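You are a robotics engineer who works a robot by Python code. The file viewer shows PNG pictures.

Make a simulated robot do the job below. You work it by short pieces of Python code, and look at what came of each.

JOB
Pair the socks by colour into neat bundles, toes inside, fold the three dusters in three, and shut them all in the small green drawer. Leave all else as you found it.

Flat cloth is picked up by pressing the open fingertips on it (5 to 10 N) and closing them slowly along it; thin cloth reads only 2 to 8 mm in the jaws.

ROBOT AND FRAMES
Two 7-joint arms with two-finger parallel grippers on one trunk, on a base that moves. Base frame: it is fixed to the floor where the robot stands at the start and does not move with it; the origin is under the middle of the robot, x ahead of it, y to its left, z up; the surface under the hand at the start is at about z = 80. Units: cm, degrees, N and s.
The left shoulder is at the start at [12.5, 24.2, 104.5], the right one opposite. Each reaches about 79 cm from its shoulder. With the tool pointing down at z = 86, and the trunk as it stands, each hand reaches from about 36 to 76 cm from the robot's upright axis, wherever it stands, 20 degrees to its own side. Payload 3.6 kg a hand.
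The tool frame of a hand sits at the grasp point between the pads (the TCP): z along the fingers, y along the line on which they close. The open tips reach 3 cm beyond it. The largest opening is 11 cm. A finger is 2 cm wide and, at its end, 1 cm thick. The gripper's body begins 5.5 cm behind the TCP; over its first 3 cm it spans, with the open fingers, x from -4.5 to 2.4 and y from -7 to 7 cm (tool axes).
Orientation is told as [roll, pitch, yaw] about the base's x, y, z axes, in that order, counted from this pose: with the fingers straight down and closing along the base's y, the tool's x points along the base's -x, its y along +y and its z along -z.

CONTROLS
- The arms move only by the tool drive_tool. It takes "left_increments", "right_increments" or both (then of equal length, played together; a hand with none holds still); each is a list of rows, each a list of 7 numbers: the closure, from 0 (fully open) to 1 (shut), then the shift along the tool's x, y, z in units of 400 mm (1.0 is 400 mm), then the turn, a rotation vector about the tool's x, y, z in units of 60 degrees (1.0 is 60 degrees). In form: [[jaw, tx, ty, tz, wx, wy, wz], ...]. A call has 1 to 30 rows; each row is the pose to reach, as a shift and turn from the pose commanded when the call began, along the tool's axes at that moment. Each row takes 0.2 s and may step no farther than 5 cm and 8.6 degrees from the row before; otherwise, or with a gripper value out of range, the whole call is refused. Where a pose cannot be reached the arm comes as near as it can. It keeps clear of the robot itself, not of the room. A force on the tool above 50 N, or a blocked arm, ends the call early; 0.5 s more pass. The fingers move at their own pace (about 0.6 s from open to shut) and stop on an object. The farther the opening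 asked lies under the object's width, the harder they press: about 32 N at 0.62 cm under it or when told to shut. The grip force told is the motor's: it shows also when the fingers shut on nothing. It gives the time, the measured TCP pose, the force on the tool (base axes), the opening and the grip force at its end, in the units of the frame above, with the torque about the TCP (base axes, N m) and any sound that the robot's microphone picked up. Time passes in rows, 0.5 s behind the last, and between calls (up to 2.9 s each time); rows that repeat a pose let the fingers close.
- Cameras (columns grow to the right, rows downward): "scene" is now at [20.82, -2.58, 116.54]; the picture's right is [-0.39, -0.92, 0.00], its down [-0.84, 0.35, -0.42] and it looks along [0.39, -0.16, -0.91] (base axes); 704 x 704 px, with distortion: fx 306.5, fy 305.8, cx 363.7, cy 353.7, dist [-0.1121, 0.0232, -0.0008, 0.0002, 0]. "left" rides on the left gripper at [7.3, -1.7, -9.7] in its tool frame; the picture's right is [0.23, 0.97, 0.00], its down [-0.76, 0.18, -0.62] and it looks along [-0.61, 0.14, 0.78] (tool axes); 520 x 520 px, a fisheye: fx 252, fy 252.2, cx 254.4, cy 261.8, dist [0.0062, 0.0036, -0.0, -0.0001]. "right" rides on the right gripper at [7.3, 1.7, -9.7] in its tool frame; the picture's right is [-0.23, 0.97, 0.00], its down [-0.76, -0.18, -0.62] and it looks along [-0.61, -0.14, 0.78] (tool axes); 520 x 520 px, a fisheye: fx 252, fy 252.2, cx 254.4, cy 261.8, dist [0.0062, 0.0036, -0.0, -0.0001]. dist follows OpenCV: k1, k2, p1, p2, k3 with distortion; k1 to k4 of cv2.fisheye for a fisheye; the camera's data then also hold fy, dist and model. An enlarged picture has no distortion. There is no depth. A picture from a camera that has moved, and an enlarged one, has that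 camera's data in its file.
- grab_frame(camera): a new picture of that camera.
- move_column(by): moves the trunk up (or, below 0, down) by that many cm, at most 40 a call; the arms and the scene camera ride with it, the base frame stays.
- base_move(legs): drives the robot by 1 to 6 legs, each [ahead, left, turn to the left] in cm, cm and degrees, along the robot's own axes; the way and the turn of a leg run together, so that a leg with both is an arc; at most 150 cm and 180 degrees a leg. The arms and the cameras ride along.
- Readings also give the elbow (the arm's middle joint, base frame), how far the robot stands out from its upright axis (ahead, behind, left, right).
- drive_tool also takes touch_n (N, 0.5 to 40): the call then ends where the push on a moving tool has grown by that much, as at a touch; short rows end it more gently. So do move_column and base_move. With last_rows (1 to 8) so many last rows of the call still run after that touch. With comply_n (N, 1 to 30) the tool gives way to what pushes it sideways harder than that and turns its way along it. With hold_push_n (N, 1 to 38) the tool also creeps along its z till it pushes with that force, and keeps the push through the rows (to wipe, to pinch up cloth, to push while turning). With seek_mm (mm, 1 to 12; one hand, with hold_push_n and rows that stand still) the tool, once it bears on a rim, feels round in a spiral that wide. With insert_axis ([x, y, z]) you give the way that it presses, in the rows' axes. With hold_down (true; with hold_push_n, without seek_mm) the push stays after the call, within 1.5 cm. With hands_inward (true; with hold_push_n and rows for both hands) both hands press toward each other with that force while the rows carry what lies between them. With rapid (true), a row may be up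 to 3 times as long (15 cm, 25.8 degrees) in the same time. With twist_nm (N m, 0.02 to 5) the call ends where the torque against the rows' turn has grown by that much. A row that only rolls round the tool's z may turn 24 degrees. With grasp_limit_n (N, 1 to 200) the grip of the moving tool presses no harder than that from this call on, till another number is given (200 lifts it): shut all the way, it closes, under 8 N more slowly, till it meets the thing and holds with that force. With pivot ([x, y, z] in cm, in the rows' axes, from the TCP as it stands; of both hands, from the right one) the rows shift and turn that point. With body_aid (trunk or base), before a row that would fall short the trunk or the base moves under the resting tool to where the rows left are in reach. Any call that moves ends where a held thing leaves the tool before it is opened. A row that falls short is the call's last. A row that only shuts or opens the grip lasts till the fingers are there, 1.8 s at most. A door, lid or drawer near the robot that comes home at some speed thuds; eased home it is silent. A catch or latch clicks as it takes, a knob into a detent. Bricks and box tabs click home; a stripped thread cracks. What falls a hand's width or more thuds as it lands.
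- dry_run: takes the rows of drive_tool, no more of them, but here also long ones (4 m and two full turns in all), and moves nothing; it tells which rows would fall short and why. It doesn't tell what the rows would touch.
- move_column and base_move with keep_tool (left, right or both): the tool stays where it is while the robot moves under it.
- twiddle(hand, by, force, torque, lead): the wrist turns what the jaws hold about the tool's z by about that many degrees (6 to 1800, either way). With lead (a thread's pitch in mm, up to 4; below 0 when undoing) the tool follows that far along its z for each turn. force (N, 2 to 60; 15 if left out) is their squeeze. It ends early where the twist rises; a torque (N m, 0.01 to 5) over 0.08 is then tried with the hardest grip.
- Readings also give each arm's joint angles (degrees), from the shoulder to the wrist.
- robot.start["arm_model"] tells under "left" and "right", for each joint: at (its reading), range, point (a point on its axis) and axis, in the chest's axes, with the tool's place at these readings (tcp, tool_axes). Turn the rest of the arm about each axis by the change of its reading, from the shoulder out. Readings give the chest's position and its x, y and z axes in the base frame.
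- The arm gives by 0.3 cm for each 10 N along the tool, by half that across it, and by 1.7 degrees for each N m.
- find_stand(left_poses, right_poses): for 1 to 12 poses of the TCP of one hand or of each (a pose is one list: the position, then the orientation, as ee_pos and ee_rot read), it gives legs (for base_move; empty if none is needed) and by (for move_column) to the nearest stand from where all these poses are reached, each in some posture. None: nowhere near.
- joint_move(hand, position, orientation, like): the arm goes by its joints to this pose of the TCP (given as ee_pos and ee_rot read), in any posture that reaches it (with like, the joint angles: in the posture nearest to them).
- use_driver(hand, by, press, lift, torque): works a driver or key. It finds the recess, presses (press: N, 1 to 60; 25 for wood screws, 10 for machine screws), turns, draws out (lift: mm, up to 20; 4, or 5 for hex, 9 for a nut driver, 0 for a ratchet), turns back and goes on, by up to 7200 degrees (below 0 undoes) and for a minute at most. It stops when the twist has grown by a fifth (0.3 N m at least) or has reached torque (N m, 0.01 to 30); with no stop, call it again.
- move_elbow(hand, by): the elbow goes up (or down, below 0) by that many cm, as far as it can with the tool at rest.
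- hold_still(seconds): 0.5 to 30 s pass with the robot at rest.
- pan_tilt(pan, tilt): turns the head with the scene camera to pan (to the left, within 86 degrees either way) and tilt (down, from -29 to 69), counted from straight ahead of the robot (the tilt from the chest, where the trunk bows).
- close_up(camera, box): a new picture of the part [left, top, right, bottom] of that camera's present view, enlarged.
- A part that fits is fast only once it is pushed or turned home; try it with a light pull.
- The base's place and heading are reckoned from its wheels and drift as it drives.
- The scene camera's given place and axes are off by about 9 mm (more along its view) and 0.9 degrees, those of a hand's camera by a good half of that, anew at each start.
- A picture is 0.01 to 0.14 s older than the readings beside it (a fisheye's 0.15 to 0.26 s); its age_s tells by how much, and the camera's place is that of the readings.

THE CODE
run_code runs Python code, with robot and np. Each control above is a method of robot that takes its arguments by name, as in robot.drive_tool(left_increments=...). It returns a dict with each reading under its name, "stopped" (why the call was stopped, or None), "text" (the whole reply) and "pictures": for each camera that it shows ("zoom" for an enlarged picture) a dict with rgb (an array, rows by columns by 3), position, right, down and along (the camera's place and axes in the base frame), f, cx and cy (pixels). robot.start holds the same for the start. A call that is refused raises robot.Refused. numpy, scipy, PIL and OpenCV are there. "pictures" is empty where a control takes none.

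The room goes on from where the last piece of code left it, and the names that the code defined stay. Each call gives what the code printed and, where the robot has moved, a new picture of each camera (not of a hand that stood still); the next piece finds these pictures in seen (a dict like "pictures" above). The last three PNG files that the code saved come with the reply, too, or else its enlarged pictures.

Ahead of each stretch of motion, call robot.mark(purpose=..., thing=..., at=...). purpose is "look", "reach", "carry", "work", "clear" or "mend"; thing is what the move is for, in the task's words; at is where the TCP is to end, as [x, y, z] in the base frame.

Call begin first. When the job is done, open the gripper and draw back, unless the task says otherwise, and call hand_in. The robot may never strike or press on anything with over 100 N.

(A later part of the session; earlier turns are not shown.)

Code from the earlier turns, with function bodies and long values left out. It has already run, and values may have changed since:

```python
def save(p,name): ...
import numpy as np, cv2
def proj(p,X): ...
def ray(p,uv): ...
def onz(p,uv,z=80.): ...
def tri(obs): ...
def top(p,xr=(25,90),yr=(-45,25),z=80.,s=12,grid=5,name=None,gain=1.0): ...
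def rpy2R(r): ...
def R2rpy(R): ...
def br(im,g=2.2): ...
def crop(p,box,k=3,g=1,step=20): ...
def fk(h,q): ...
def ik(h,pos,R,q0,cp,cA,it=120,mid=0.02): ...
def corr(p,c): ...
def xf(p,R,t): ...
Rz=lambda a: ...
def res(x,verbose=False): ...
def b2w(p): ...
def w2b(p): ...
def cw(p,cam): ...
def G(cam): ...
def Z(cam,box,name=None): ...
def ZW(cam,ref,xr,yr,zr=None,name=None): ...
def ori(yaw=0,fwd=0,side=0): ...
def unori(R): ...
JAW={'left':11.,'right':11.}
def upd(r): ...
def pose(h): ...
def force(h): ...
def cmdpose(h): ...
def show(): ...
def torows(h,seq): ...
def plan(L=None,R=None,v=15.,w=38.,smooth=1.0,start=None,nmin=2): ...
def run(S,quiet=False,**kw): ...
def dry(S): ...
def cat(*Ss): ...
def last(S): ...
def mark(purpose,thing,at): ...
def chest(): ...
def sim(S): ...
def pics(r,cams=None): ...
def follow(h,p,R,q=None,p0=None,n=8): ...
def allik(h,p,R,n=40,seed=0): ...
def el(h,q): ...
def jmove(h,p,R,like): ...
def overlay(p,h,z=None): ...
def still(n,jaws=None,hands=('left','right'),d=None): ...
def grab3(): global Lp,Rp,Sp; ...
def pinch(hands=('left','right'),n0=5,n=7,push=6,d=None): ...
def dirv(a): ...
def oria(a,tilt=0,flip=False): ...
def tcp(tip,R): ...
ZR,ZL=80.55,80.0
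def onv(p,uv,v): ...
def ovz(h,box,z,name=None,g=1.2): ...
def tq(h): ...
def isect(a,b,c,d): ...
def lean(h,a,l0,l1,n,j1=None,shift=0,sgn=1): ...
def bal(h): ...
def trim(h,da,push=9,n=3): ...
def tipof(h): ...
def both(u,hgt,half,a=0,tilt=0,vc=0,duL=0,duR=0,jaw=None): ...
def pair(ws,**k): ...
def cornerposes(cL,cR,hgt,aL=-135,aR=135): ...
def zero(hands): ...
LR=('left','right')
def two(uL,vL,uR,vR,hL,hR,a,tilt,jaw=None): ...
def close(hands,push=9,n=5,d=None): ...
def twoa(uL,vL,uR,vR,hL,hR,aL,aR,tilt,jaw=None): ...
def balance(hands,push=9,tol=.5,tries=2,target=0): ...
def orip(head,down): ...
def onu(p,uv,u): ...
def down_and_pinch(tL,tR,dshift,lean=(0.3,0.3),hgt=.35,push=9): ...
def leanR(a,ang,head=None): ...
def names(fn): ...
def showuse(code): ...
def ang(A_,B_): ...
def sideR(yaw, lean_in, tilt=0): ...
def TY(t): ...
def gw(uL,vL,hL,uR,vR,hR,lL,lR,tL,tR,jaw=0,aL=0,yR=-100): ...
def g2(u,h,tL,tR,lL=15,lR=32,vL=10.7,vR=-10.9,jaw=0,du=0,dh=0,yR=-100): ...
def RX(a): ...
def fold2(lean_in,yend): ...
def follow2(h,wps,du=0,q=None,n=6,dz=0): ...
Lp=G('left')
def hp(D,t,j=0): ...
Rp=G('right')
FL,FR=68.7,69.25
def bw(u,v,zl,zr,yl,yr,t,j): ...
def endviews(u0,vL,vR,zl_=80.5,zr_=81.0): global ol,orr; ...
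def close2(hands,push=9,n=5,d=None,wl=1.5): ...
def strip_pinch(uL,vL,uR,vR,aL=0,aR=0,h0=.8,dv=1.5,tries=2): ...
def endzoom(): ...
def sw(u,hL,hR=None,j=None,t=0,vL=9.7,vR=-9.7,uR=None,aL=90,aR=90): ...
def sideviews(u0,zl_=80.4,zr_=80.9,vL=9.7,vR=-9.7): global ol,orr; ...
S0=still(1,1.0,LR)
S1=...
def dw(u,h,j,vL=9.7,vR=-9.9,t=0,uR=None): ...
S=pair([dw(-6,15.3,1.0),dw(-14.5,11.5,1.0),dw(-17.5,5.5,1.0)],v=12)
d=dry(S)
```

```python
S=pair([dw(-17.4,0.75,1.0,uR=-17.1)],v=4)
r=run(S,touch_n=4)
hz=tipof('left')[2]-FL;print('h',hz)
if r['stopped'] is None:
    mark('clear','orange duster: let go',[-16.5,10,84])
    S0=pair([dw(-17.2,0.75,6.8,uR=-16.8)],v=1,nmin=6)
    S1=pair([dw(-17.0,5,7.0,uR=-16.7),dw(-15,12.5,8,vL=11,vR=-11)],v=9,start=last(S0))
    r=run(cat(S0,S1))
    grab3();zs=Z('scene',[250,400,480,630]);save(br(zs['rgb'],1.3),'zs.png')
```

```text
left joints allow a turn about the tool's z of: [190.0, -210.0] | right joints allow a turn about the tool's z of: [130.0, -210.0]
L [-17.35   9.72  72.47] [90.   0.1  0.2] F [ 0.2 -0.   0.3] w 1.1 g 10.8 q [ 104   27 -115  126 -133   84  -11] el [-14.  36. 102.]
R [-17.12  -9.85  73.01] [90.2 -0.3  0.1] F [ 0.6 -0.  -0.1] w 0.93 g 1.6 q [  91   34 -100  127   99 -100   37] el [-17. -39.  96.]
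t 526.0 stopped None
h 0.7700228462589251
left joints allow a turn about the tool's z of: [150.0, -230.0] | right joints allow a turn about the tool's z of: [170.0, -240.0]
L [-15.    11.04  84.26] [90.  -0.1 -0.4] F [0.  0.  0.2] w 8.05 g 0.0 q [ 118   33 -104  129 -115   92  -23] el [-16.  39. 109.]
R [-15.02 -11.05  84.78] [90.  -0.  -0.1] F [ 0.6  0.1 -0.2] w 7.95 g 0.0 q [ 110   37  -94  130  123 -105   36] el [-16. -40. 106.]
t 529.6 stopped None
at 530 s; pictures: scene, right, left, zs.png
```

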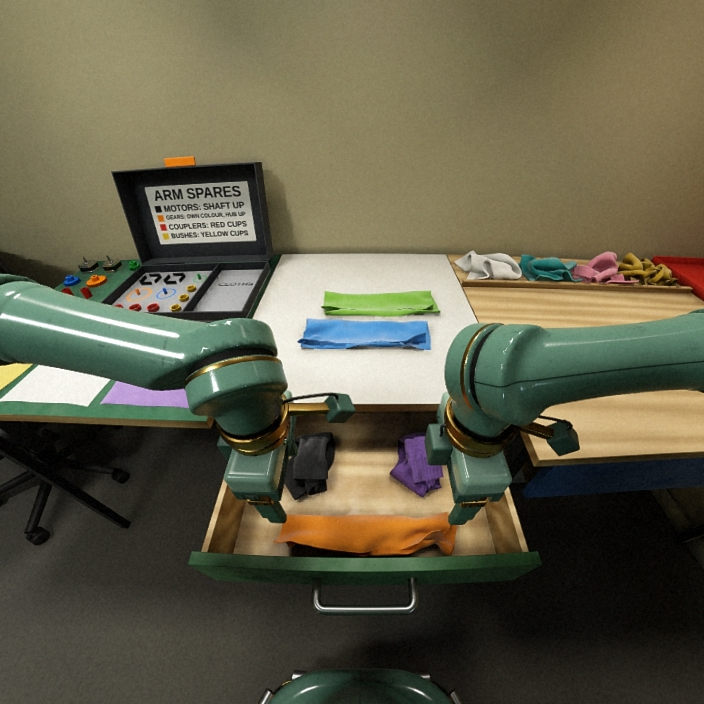

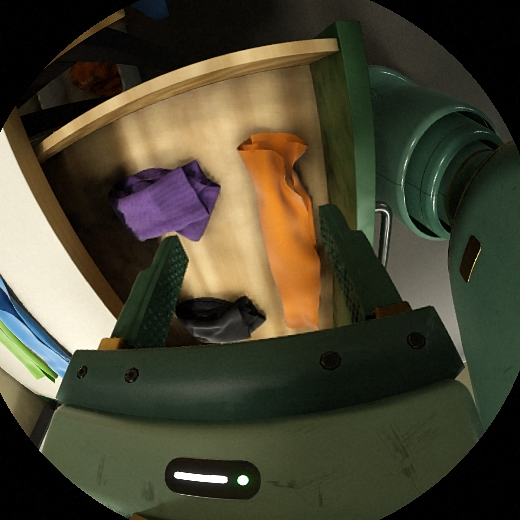

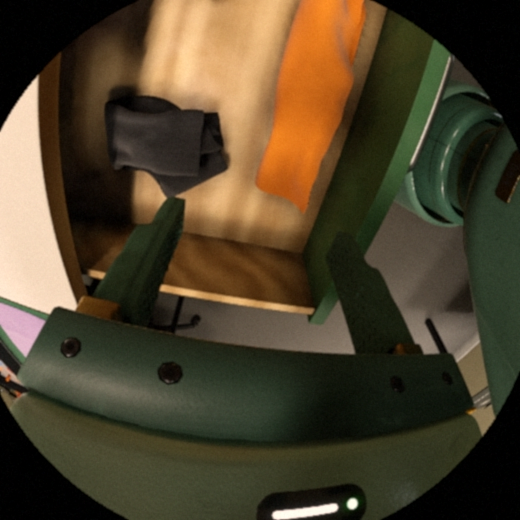

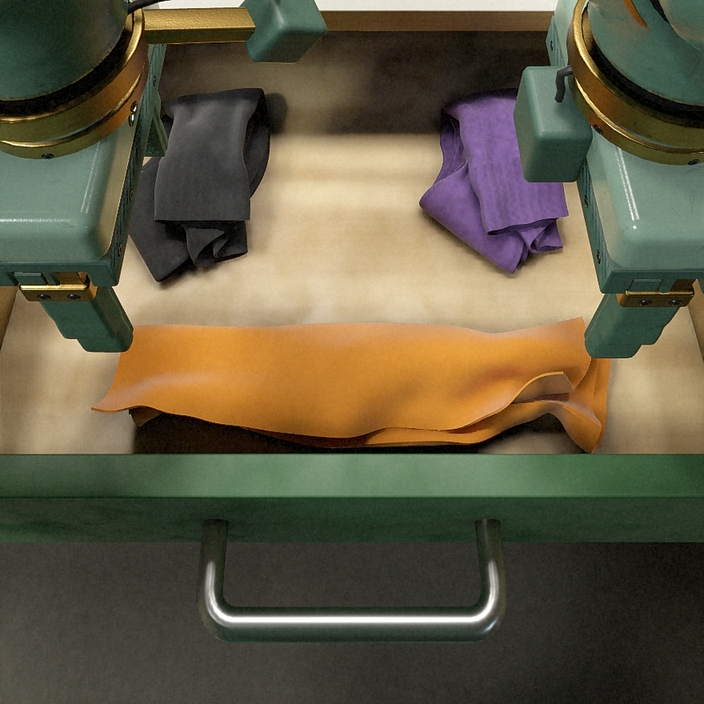

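```python
zr=Z('right',[220,110,340,230]);zl=Z('left',[230,110,350,230])
save(np.hstack([br(zl['rgb'],1.4),br(zr['rgb'],1.2)]),'e.png')
zr2=Z('right',[220,210,350,340]);zl2=Z('left',[260,0,390,130])
save(np.hstack([br(zl2['rgb'],1.4),br(zr2['rgb'],1.2)]),'e2.png')
z1=Z('scene',[265,495,365,595]);z2=Z('scene',[375,490,475,590])
save(np.hstack([br(z1['rgb'],1.6),br(z2['rgb'],1.6)]),'z1.png')
```

```text
at 530 s; pictures: e.png, e2.png, z1.png
```

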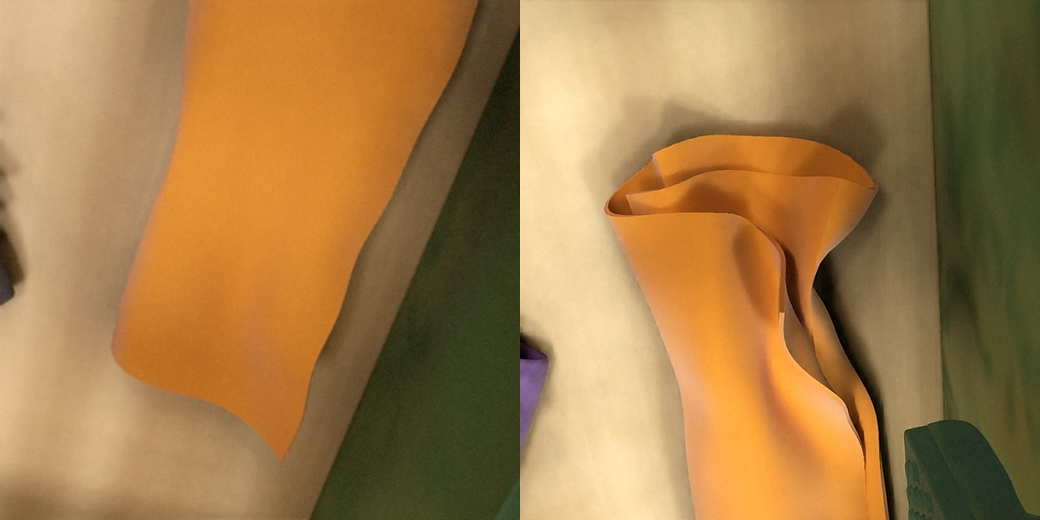

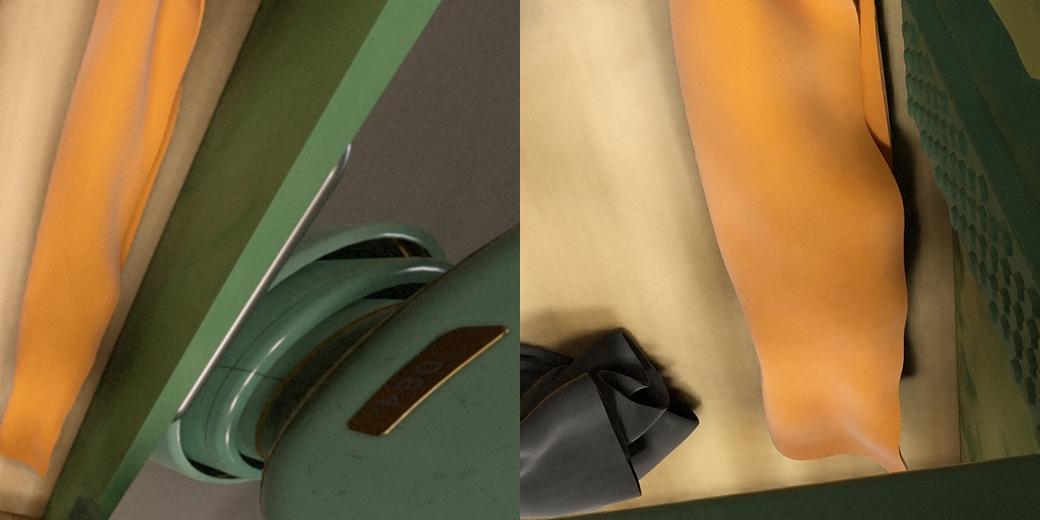

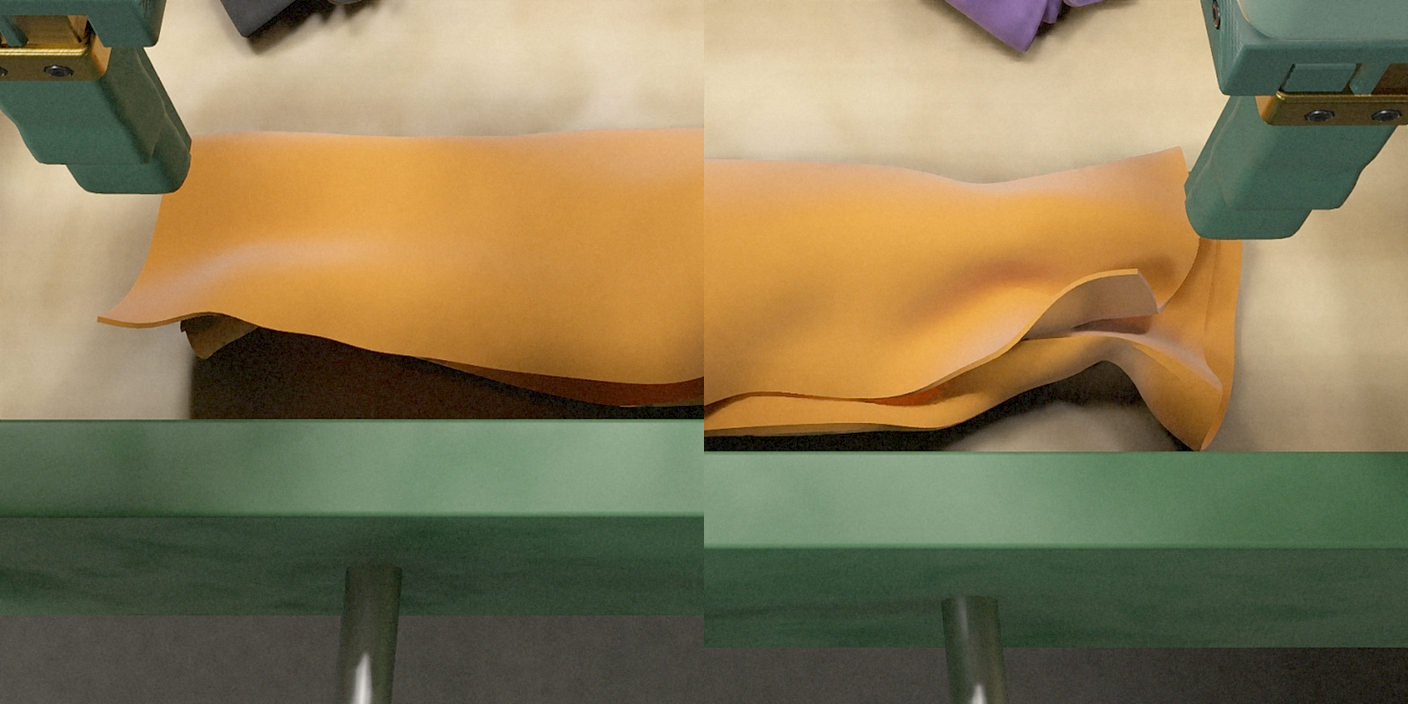

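```python
print('top flap L corner',tri([(z1,(98,320)),(zl,(283,460))]),tri([(zl,(283,460)),(zr2,(385,470))]))
print('R far fold end',tri([(z2,(478,148)),(zr,(86,208))]))
print('R near fold end',tri([(z2,(517,390)),(zr,(356,188))]))
print('R top corner',tri([(z2,(433,270)),(zr,(262,312))]))
for uv in [(205,358),(182,330)]: print('lower L',onz(z1,uv,69.2),onz(z1,uv,71))
print('L far fold end',tri([(zl,(113,358)),(zr2,(255,448))]))
top(zl,(-25,-10),(4,18),70,s=40,grid=1,name='o.png',gain=1.4)
zs=Z('scene',[250,400,480,630]);top(zs,(-25,-9),(-16,16),70,s=30,grid=1,name='top.png',gain=1.5)
```

```text
top flap L corner (array([-19.83,  13.4 ,  72.56]), [0.24, 0.24]) (array([-20.01,  13.9 ,  72.04]), [0.05, 0.05])
R far fold end (array([-14.5 , -13.51,  70.09]), [0.11, 0.11])
R near fold end (array([-20.65, -12.88,  72.27]), [0.15, 0.15])
R top corner (array([-18.3 , -11.05,  73.27]), [0.08, 0.08])
lower L [-19.84  11.28  69.2 ] [-20.28  10.9   71.  ]
lower L [-19.25  11.96  69.2 ] [-19.71  11.55  71.  ]
L far fold end (array([-15.02,  12.49,  71.21]), [0.2, 0.2])
at 530 s; pictures: o.png, top.png
```

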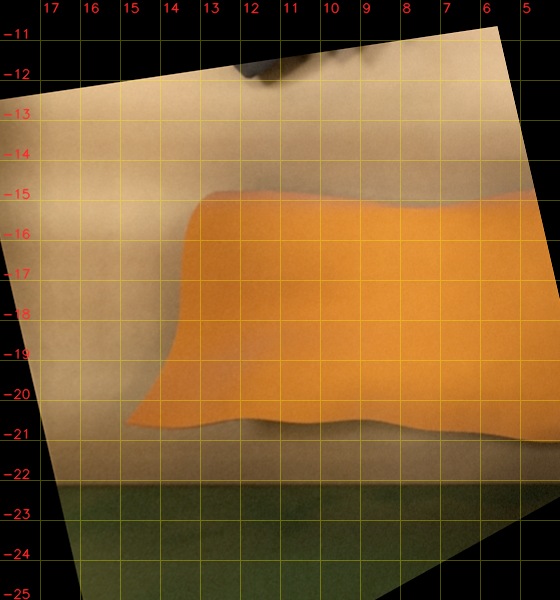

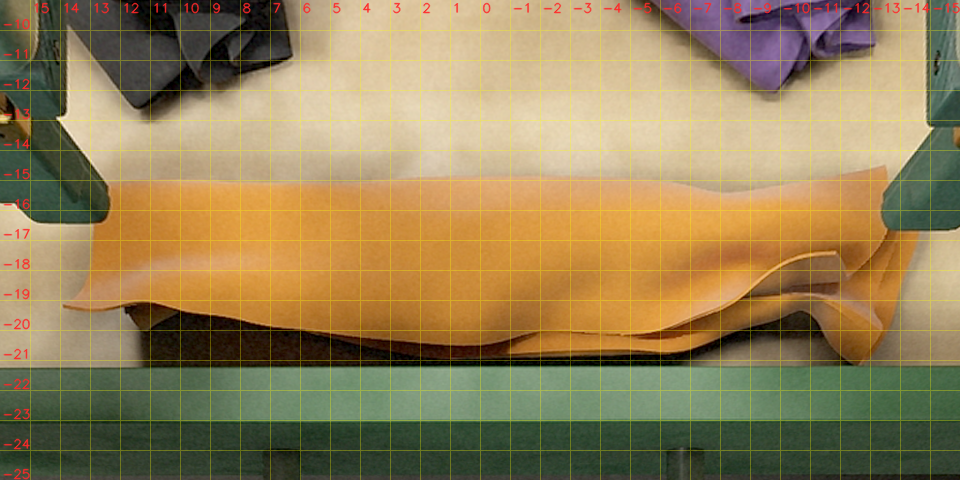

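```python
mark('mend','orange duster: press it flat',[-17.3,9.5,72.2])
S0=pair([dw(-17.0,6.5,0.6,uR=-16.8,vL=9.7,vR=-9.8),dw(-17.2,2.5,0.6,uR=-16.9,vL=9.5,vR=-9.7)],v=9)
S1=pair([dw(-17.2,0.5,0.6,uR=-16.9,vL=9.5,vR=-9.7)],v=4,start=last(S0))
r=run(cat(S0,S1))
print(tipof('left')[2]-FL,tipof('right')[2]-FR)
endzoom();zs=Z('scene',[250,400,480,630]);save(br(zs['rgb'],1.3),'zs.png')
```

```text
left joints allow a turn about the tool's z of: [190.0, -210.0] | right joints allow a turn about the tool's z of: [130.0, -210.0]
L [-17.18   9.51  72.15] [90.  -0.1  0.2] F [-0.2  0.   0.6] w 0.6 g 0.1 q [ 103   26 -115  125 -133   84  -12] el [-14.  36. 102.]
R [-16.89  -9.63  72.68] [89.7  0.2 -0. ] F [ 0.9  0.  -0.2] w 0.57 g 0.1 q [  91   33 -101  127   98 -100   37] el [-17. -38.  96.]
t 532.6 stopped None
0.45002284625893196 0.4300182770266332
at 533 s; pictures: scene, right, left, e.png, zs.png
```

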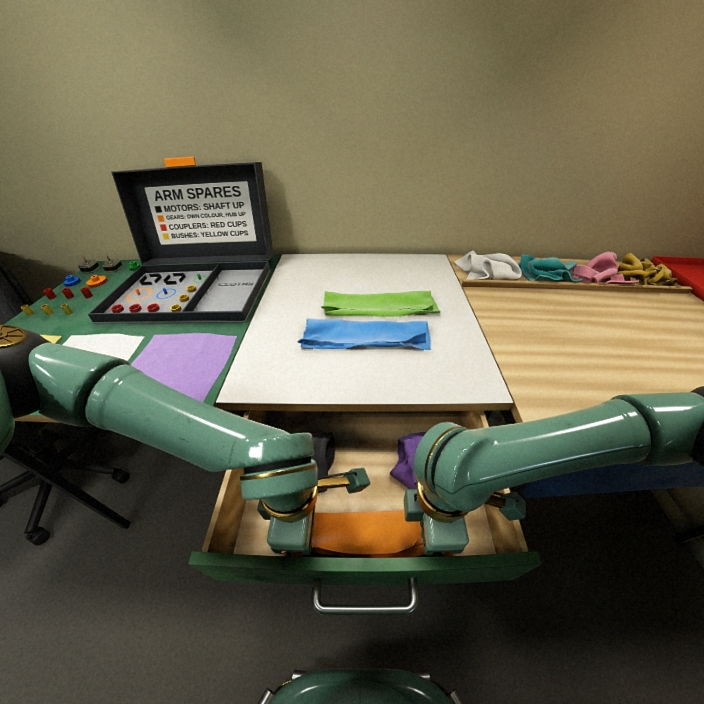

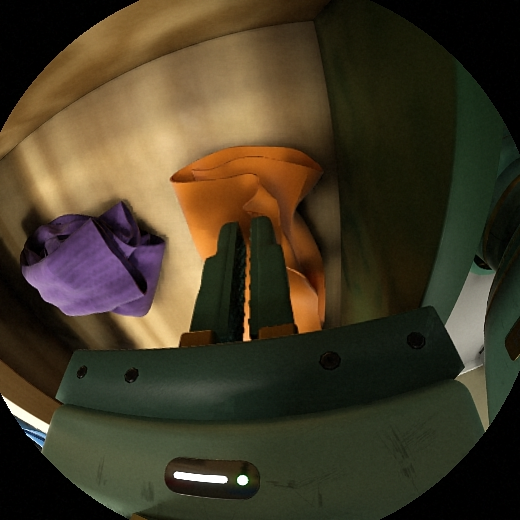

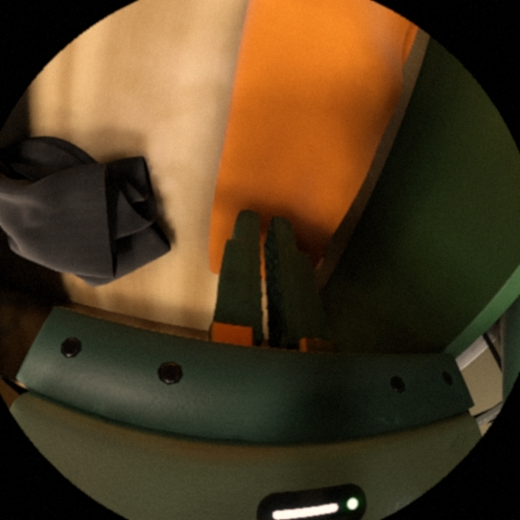

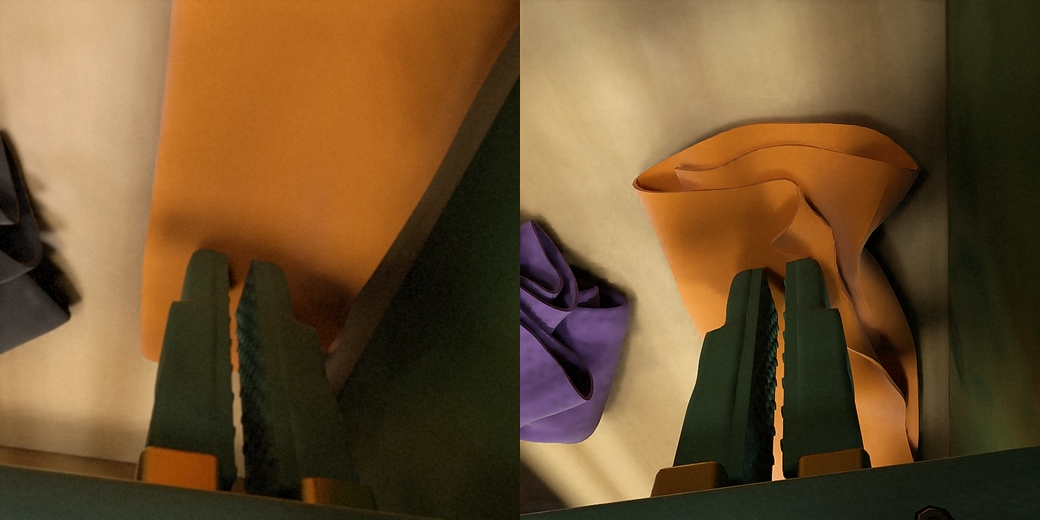

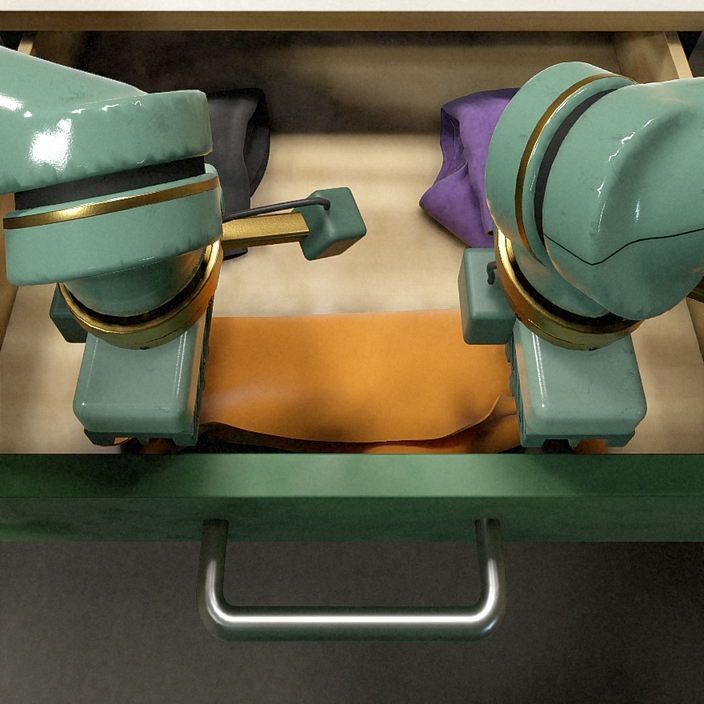

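```python
S0=pair([dw(-17.3,0.4,6.4,uR=-16.95,vL=9.5,vR=-9.7)],v=1,nmin=6)
r=run(S0)
endzoom()
```

```text
left joints allow a turn about the tool's z of: [190.0, -210.0] | right joints allow a turn about the tool's z of: [130.0, -210.0]
L [-17.33   9.5   72.15] [89.9  0.2  0.2] F [-0.1  0.2  0.6] w 6.35 g 0.1 q [ 103   26 -115  125 -133   84  -11] el [-14.  36. 102.]
R [-16.97  -9.72  72.7 ] [90.  -0.   0.1] F [ 0.6 -0.3 -0.5] w 6.42 g 0.1 q [  91   34 -101  127   98 -100   36] el [-17. -38.  96.]
t 539.1 stopped None
at 539 s; pictures: scene, right, left, e.png
```

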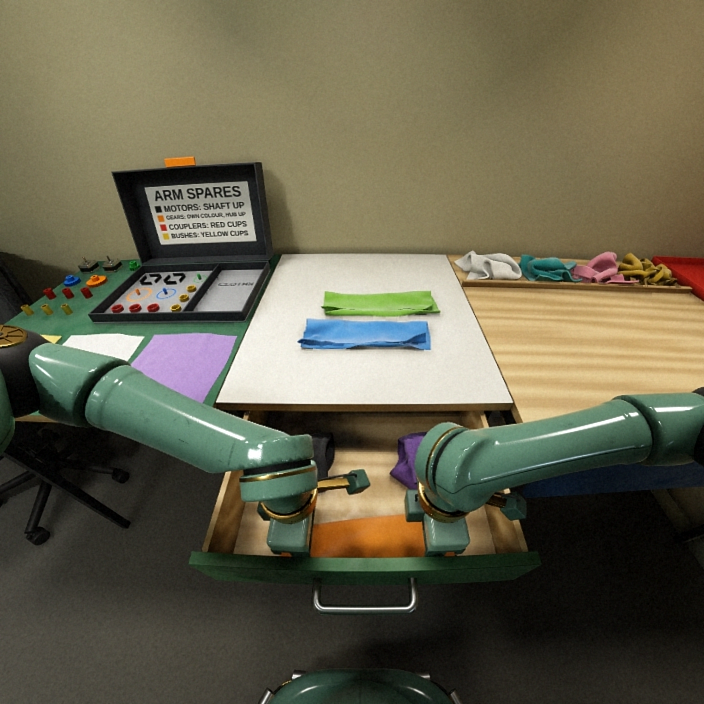

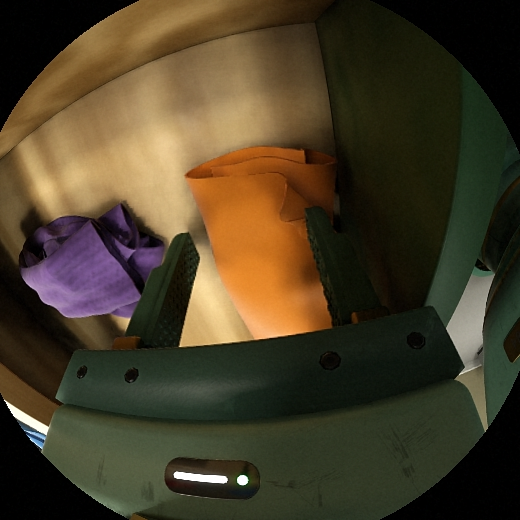

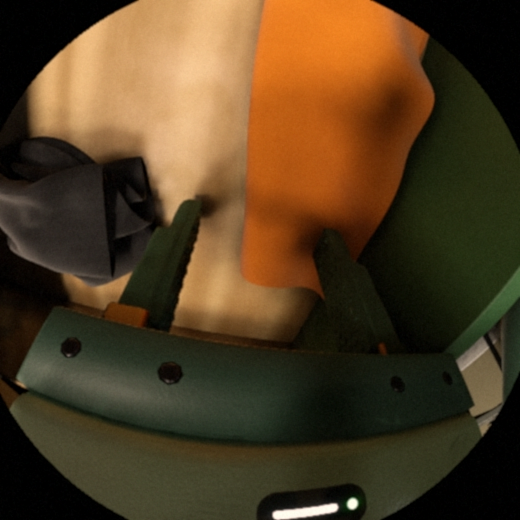

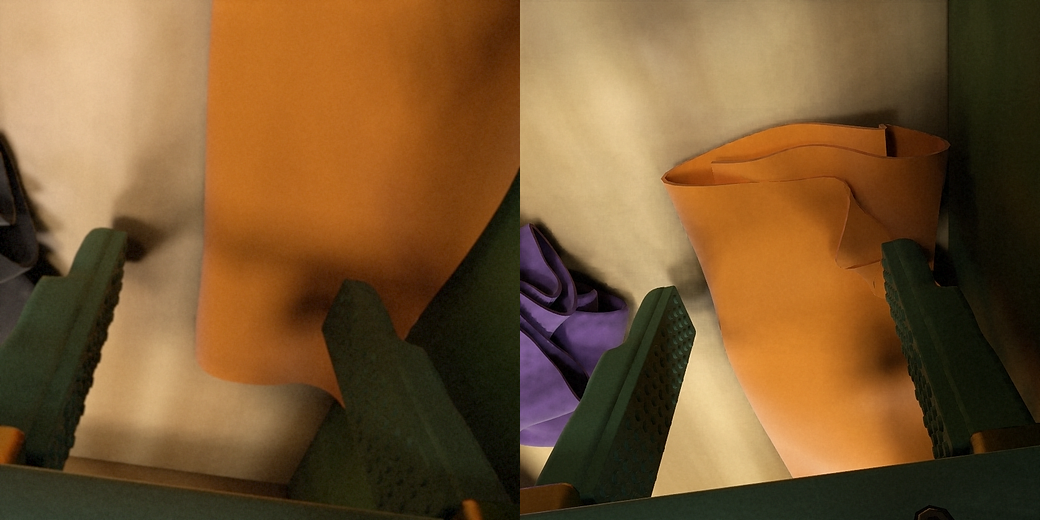

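```python
def nf(uN,h,j,t,v,base): # pose from near finger's inner tip edge
    R_=ori(90,t);tip=np.array([uN,v,base+h])-R_[:,1]*(j/2)
    return tcp(tip,R_)+(j,)
print(np.round(ori(90,0)[:,1],2))
ws=[(nf(-19.4,.2,5.6,-1,9.5,FL),nf(-19.3,.2,5.6,-1,-9.7,FR)),(nf(-18.1,.1,4.8,-3,9.5,FL),nf(-18.3,.1,5.0,-3,-9.7,FR))]
S=pair(ws,v=2.5);r=run(S,touch_n=6)
print(tipof('left')[2]-FL,tipof('right')[2]-FR)
endzoom()
```

```text
[-1.  0.  0.]
left joints allow a turn about the tool's z of: [170.0, -220.0] | right joints allow a turn about the tool's z of: [140.0, -210.0]
L [-15.49   9.49  71.63] [89.9 -2.9 -0.2] F [-0.2  0.2  0.8] w 4.78 g 0.4 q [ 103   27 -114  120 -128   82  -18] el [-14.  36. 101.]
R [-15.65  -9.75  72.2 ] [90.2 -2.9  0.1] F [ 0.6 -0.3 -0.1] w 5.03 g 0.0 q [  90   33 -100  122  101  -98   31] el [-17. -38.  96.]
t 540.7 stopped None
-0.06613981793228163 -0.04615350814401609
at 541 s; pictures: scene, right, left, e.png
```

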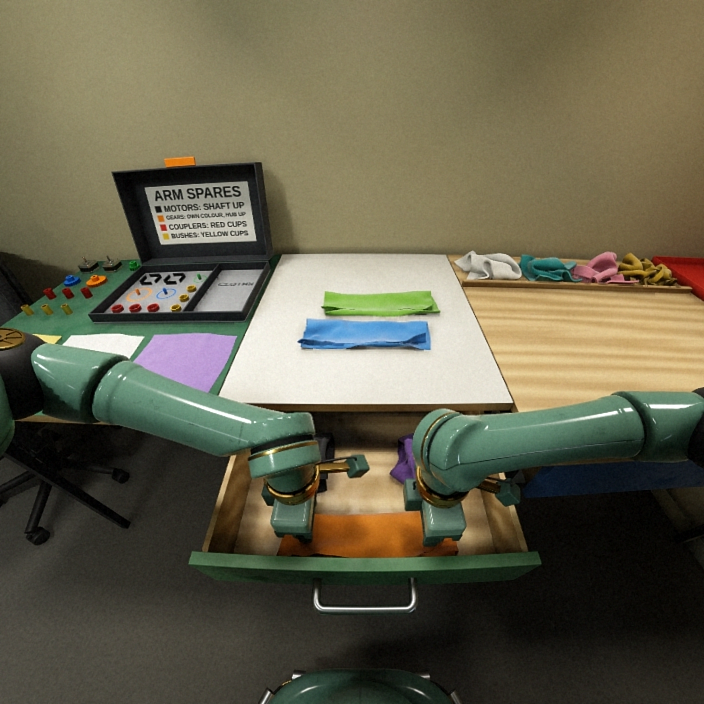

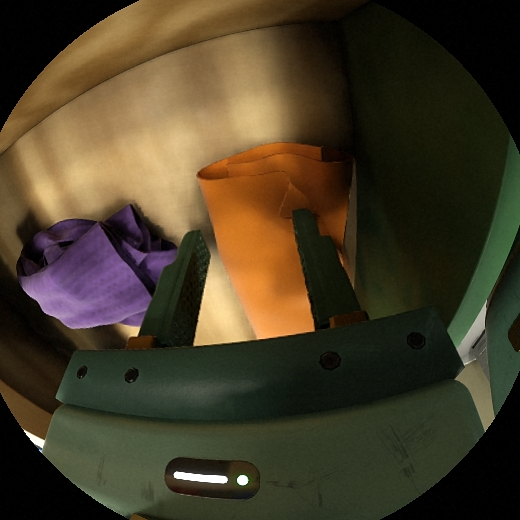

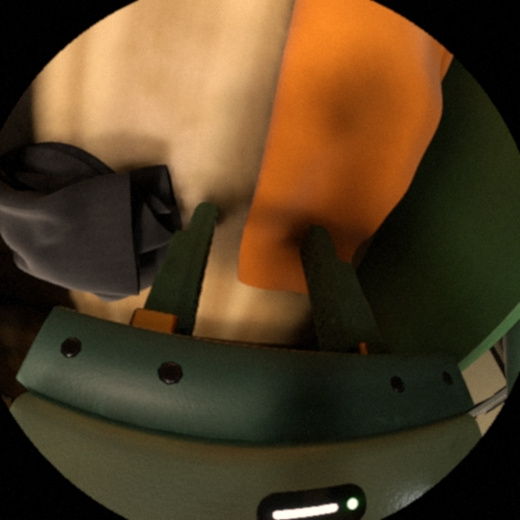

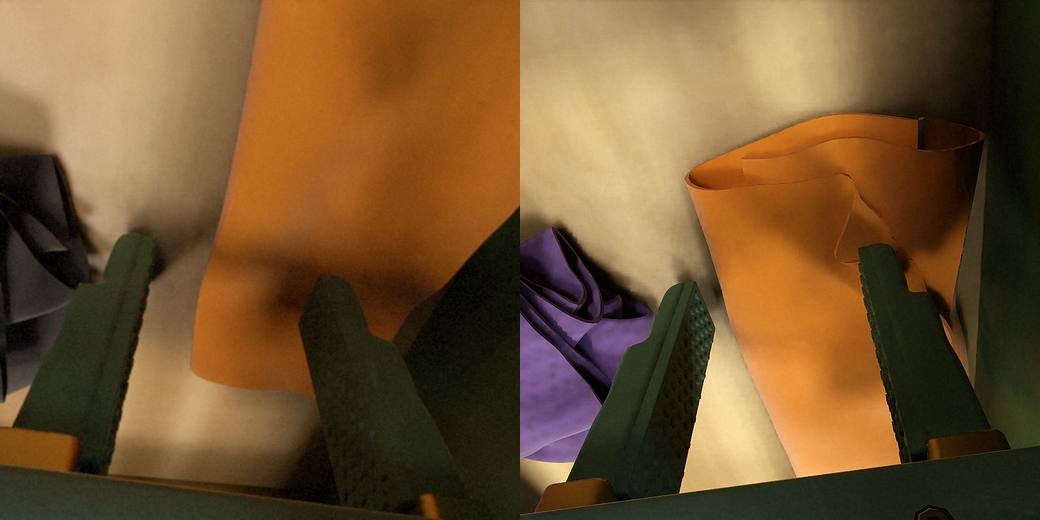

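```python
S=pair([(nf(-18.1,-0.9,4.8,2,9.5,FL),nf(-18.3,-0.9,5.0,2,-9.7,FR))],v=1.5)
r=run(S,touch_n=4)
print(tipof('left'),tipof('right'))
endzoom()
```

```text
left joints allow a turn about the tool's z of: [170.0, -220.0] | right joints allow a turn about the tool's z of: [140.0, -210.0] | stopped in row 4 (left hand): the force on the tool changed by as much as was asked; the commanded pose now lies on the row's line, as far along as the tool got
L [-15.64   9.47  71.53] [89.9 -1.8 -0.1] F [-0.   0.5  2.8] w 4.75 g 0.0 q [ 103   26 -114  120 -129   82  -16] el [-14.  36. 101.]
R [-15.72  -9.72  71.94] [90.2 -1.5  0.1] F [ 0.5 -0.3 -0.2] w 5.03 g 0.0 q [  90   33 -100  123   99  -98   32] el [-17. -38.  96.]
t 542.0 stopped stopped in row 4 (left hand): the force on the tool changed by as much as was asked; the commanded pose now lies on the row's line, as far along as the tool got
[-15.73   9.46  68.53] [-15.8   -9.72  68.94]
at 542 s; pictures: scene, e.png
```

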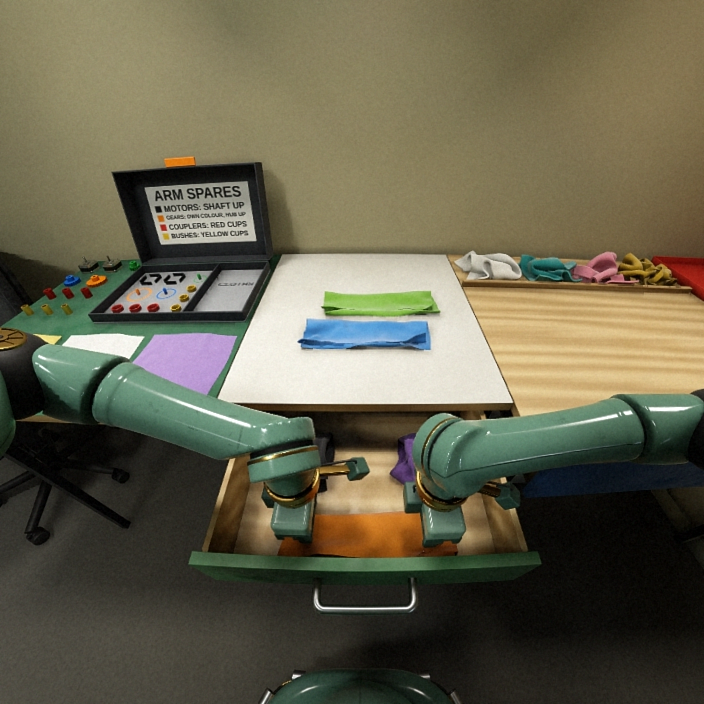

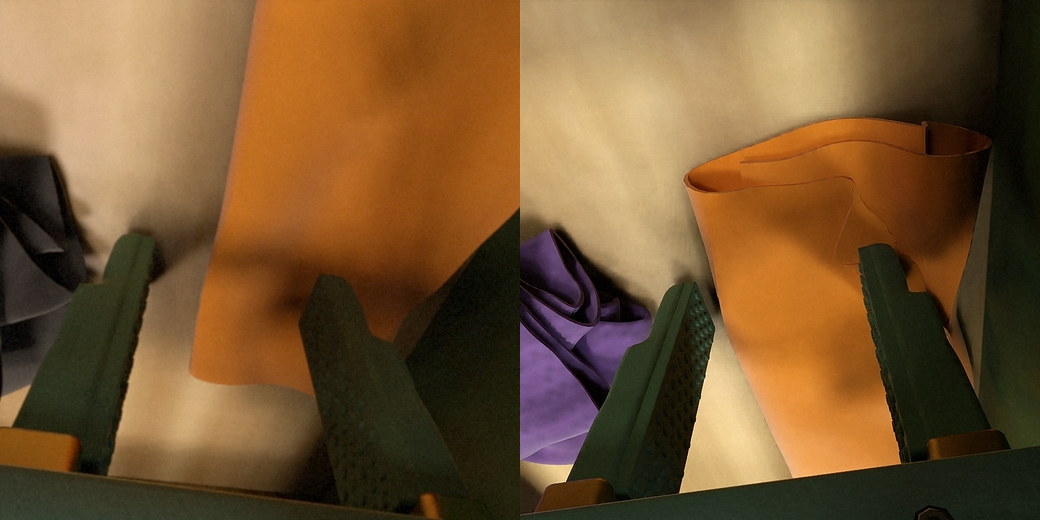

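```python
FL,FR=68.4,68.85
mark('clear','orange duster',[-15,11,84])
S=pair([dw(-15.7,4,4.8,vL=9.5,vR=-9.7),dw(-15,12.8,4.0,vL=11.5,vR=-11.5)],v=10)
r=run(S)
def drawerviews():
    global zr,zl,z1,z2,zs
    zr=Z('right',[200,100,350,250]);zl=Z('left',[215,90,365,240])
    save(np.hstack([br(zl['rgb'],1.4),br(zr['rgb'],1.2)]),'e.png')
    z1=Z('scene',[265,485,365,585]);z2=Z('scene',[375,480,475,580])
    save(np.hstack([br(z1['rgb'],1.6),br(z2['rgb'],1.6)]),'z1.png')
    zs=Z('scene',[250,400,480,630]);top(zs,(-25,-9),(-16,16),69.6,s=30,grid=1,name='top.png',gain=1.5)
drawerviews()
```

```text
left joints allow a turn about the tool's z of: [150.0, -230.0] | right joints allow a turn about the tool's z of: [170.0, -240.0]
L [-15.02  11.55  84.15] [90.1  0.4 -0.3] F [0.1 0.1 0.4] w 4.15 g 0.2 q [ 118   34 -105  130 -116   92  -23] el [-16.  40. 109.]
R [-14.98 -11.47  84.6 ] [90.2  0.1 -0.2] F [ 0.7 -0.3 -0.6] w 4.03 g 0.0 q [ 110   38  -95  130  122 -104   35] el [-17. -40. 106.]
t 544.3 stopped None
at 544 s; pictures: scene, right, left, e.png, z1.png, top.png
```

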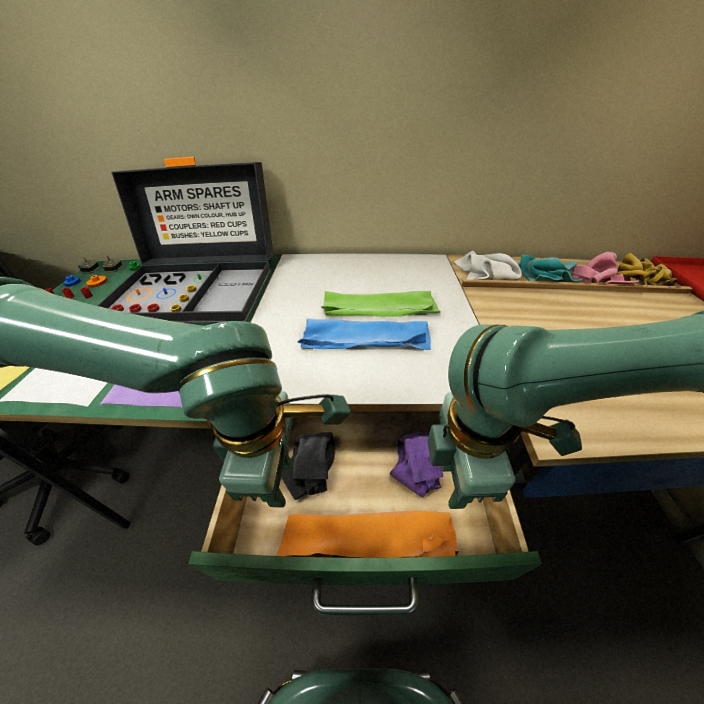

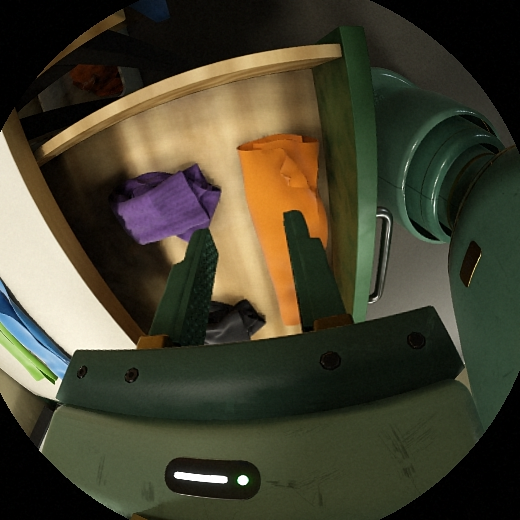

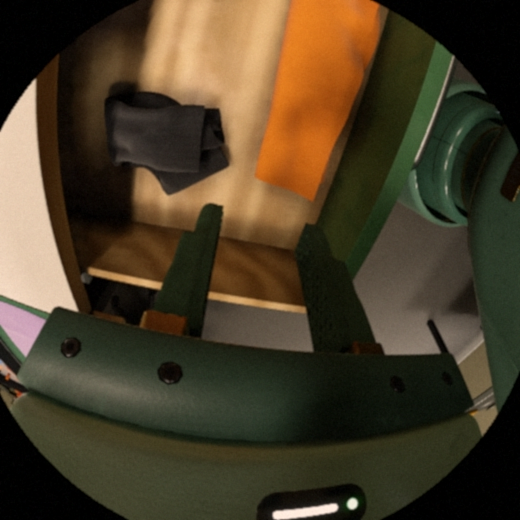

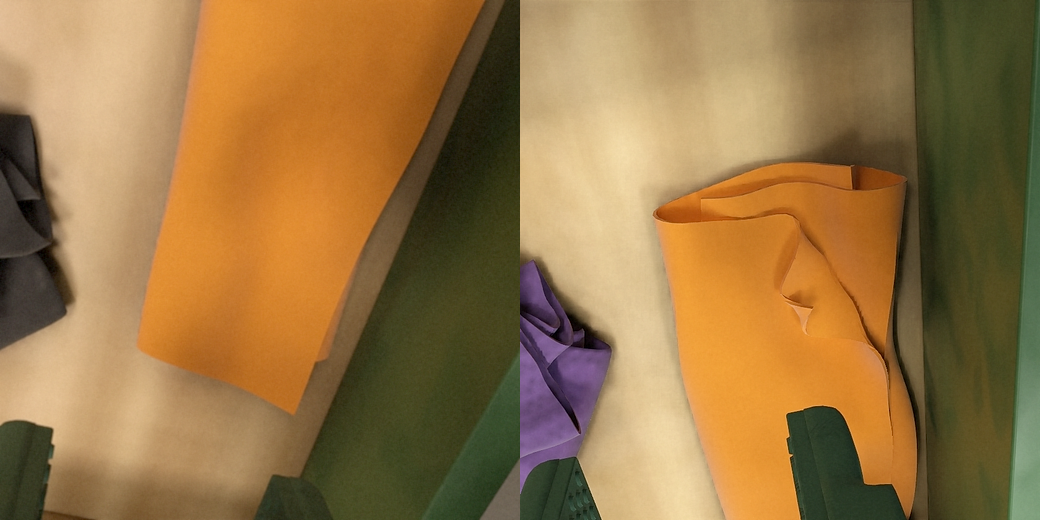

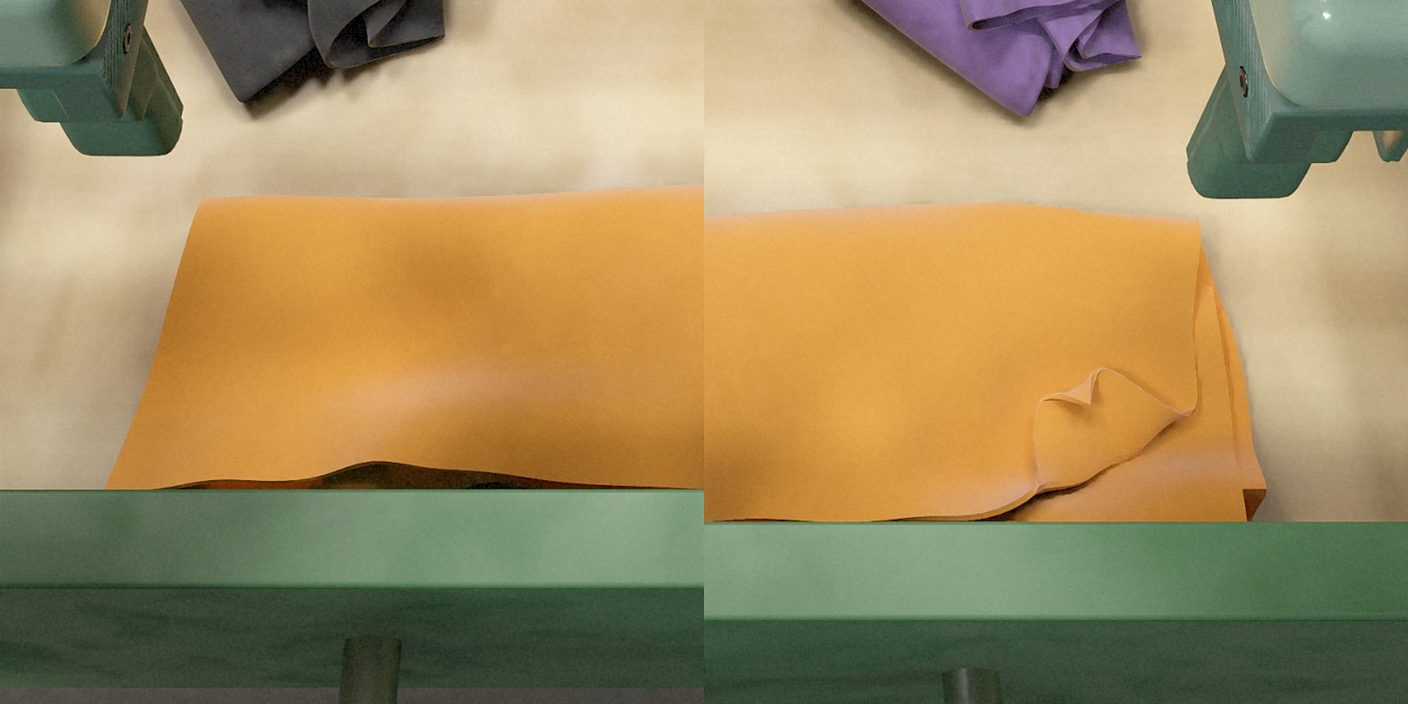

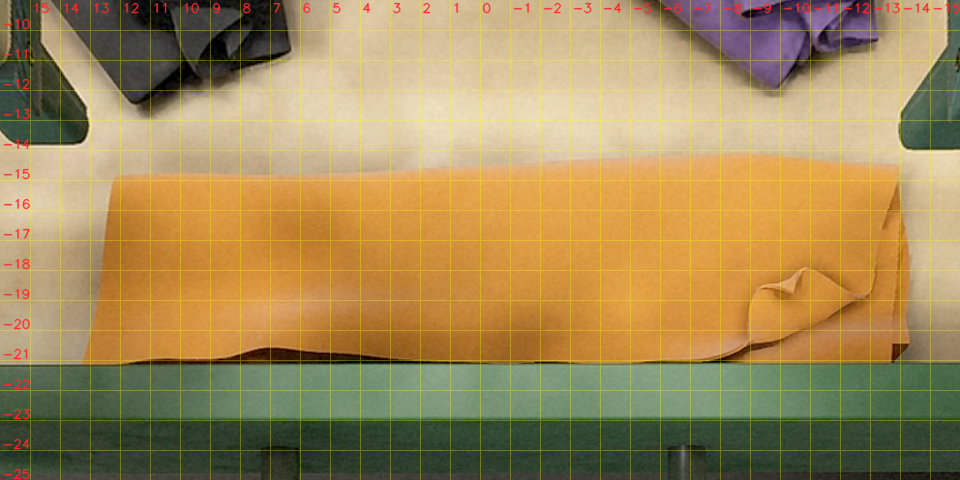

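```python
def match(pa,uva,pb,poly):
    poly=np.array(poly,float);pts=[tuple(poly[i]+(poly[i+1]-poly[i])*t) for i in range(len(poly)-1) for t in np.linspace(0,1,15)]
    return min([(tri([(pa,uva),(pb,q_)])[1][0],tuple(np.round(tri([(pa,uva),(pb,q_)])[0],1))) for q_ in pts])
edgeL=[(295,414),(320,350),(345,285),(372,228),(410,165),(445,75),(480,0)]
for uv in [(200,482),(300,476),(375,462),(480,473),(600,484)]: print('near edge',match(z1,uv,zl,edgeL))
print('far fold L end',tri([(z1,(203,200)),(zl,(138,348))]))
print('R far',tri([(z2,(495,220)),(zr,(134,213))]),'dog tip',tri([(z2,(397,370)),(zr,(259,285))]),'dog root',tri([(z2,(490,410)),(zr,(277,217))]),tri([(z2,(332,490)),(zr,(362,350))]))
print('pleat',tri([(z2,(562,490)),(zr,(333,166))]))
for z_ in (69,70,71): print(z_,onz(zl,(328,360),z_),onz(zl,(295,414),z_),onz(zr,(386,180),z_+.4),onz(zr,(396,440),z_+.4))
Lp=G('left');zl3=Z('left',[270,0,400,130]);save(br(zl3['rgb'],1.5),'zl.png')
```

```text
near edge (0.03, (np.float64(-21.1), np.float64(11.0), np.float64(69.8)))
near edge (0.0, (np.float64(-21.0), np.float64(8.7), np.float64(69.9)))
near edge (0.03, (np.float64(-20.9), np.float64(6.9), np.float64(70.7)))
near edge (0.02, (np.float64(-21.1), np.float64(4.4), np.float64(70.8)))
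near edge (0.0, (np.float64(-21.3), np.float64(1.7), np.float64(70.6)))
far fold L end (array([-14.73,  12.48,  69.32]), [0.31, 0.31])
R far (array([-14.4 , -13.95,  69.56]), [0.15, 0.15]) dog tip (array([-17.94, -10.82,  69.61]), [0.07, 0.07]) dog root (array([-18.83, -12.88,  69.76]), [0.08, 0.08]) (array([-20.91,  -8.54,  71.45]), [0.03, 0.03])
pleat (array([-20.61, -14.06,  70.34]), [0.06, 0.06])
69 [-21.75  11.73  69.  ] [-21.34  14.05  69.  ] [-22.31 -13.09  69.4 ] [-22.33  -3.54  69.4 ]
70 [-21.39  11.44  70.  ] [-21.    13.67  70.  ] [-22.1  -13.32  70.4 ] [-22.12  -4.15  70.4 ]
71 [-21.04  11.15  71.  ] [-20.66  13.28  71.  ] [-21.89 -13.55  71.4 ] [-21.91  -4.77  71.4 ]
at 544 s; pictures: zl.png
```

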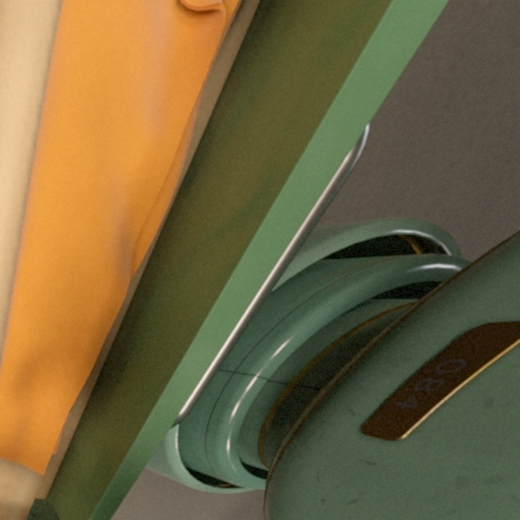

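```python
def ff(uF,h,j,t,v,base): # pose from far finger's inner tip edge
    R_=ori(90,t);tip=np.array([uF,v,base+h])+R_[:,1]*(j/2)
    return tcp(tip,R_)+(j,)
def ffp(uL,uR,h,j,t=-4,vL=9.3,vR=-10.9): return (ff(uL,h,j,t,vL,FL),ff(uR,h,j,t,vR,FR))
mark('mend','orange duster: smooth it flat',[-16,9.3,71.8])
S=pair([ffp(-16.3,-15.9,5,0.6),ffp(-16.3,-15.9,0.75,0.6)],v=9)
run(S,quiet=True)
run(still(3,None,LR),hold_push_n=3)
hL=tipof('left')[2];hR=tipof('right')[2];print(hL-FL,hR-FR)
S=still(4,None,LR,[1.9,0,0])
r=run(S,hold_push_n=3)
endzoom()
```

```text
left joints allow a turn about the tool's z of: [170.0, -220.0] | right joints allow a turn about the tool's z of: [140.0, -210.0]
left joints allow a turn about the tool's z of: [170.0, -220.0] | right joints allow a turn about the tool's z of: [140.0, -210.0]
L [-16.42   9.32  71.94] [90.1 -4.2  0.3] F [0.1 0.3 0.6] w 0.53 g 0.1 q [ 102   26 -113  120 -127   84  -18] el [-14.  36. 101.]
R [-16.01 -10.91  72.39] [89.6 -4.   0. ] F [ 0.6 -0.1  0. ] w 0.65 g 0.1 q [  90   36 -100  123  102  -98   30] el [-17. -39.  97.]
t 547.4 stopped None
0.5480975811468909 0.5473078492205303
left joints allow a turn about the tool's z of: [160.0, -220.0] | right joints allow a turn about the tool's z of: [150.0, -200.0]
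L [-14.52   9.36  71.6 ] [90.1 -4.3  0.3] F [0.2 0.3 0.3] w 0.53 g 0.0 q [ 102   26 -113  116 -125   83  -21] el [-14.  36. 101.]
R [-14.13 -10.92  71.92] [89.6 -4.   0. ] F [ 0.7 -0.1 -0.1] w 0.65 g 0.0 q [ 90  35 -99 119 103 -98  26] el [-17. -39.  96.]
t 548.6 stopped None
at 549 s; pictures: scene, right, left, e.png
```

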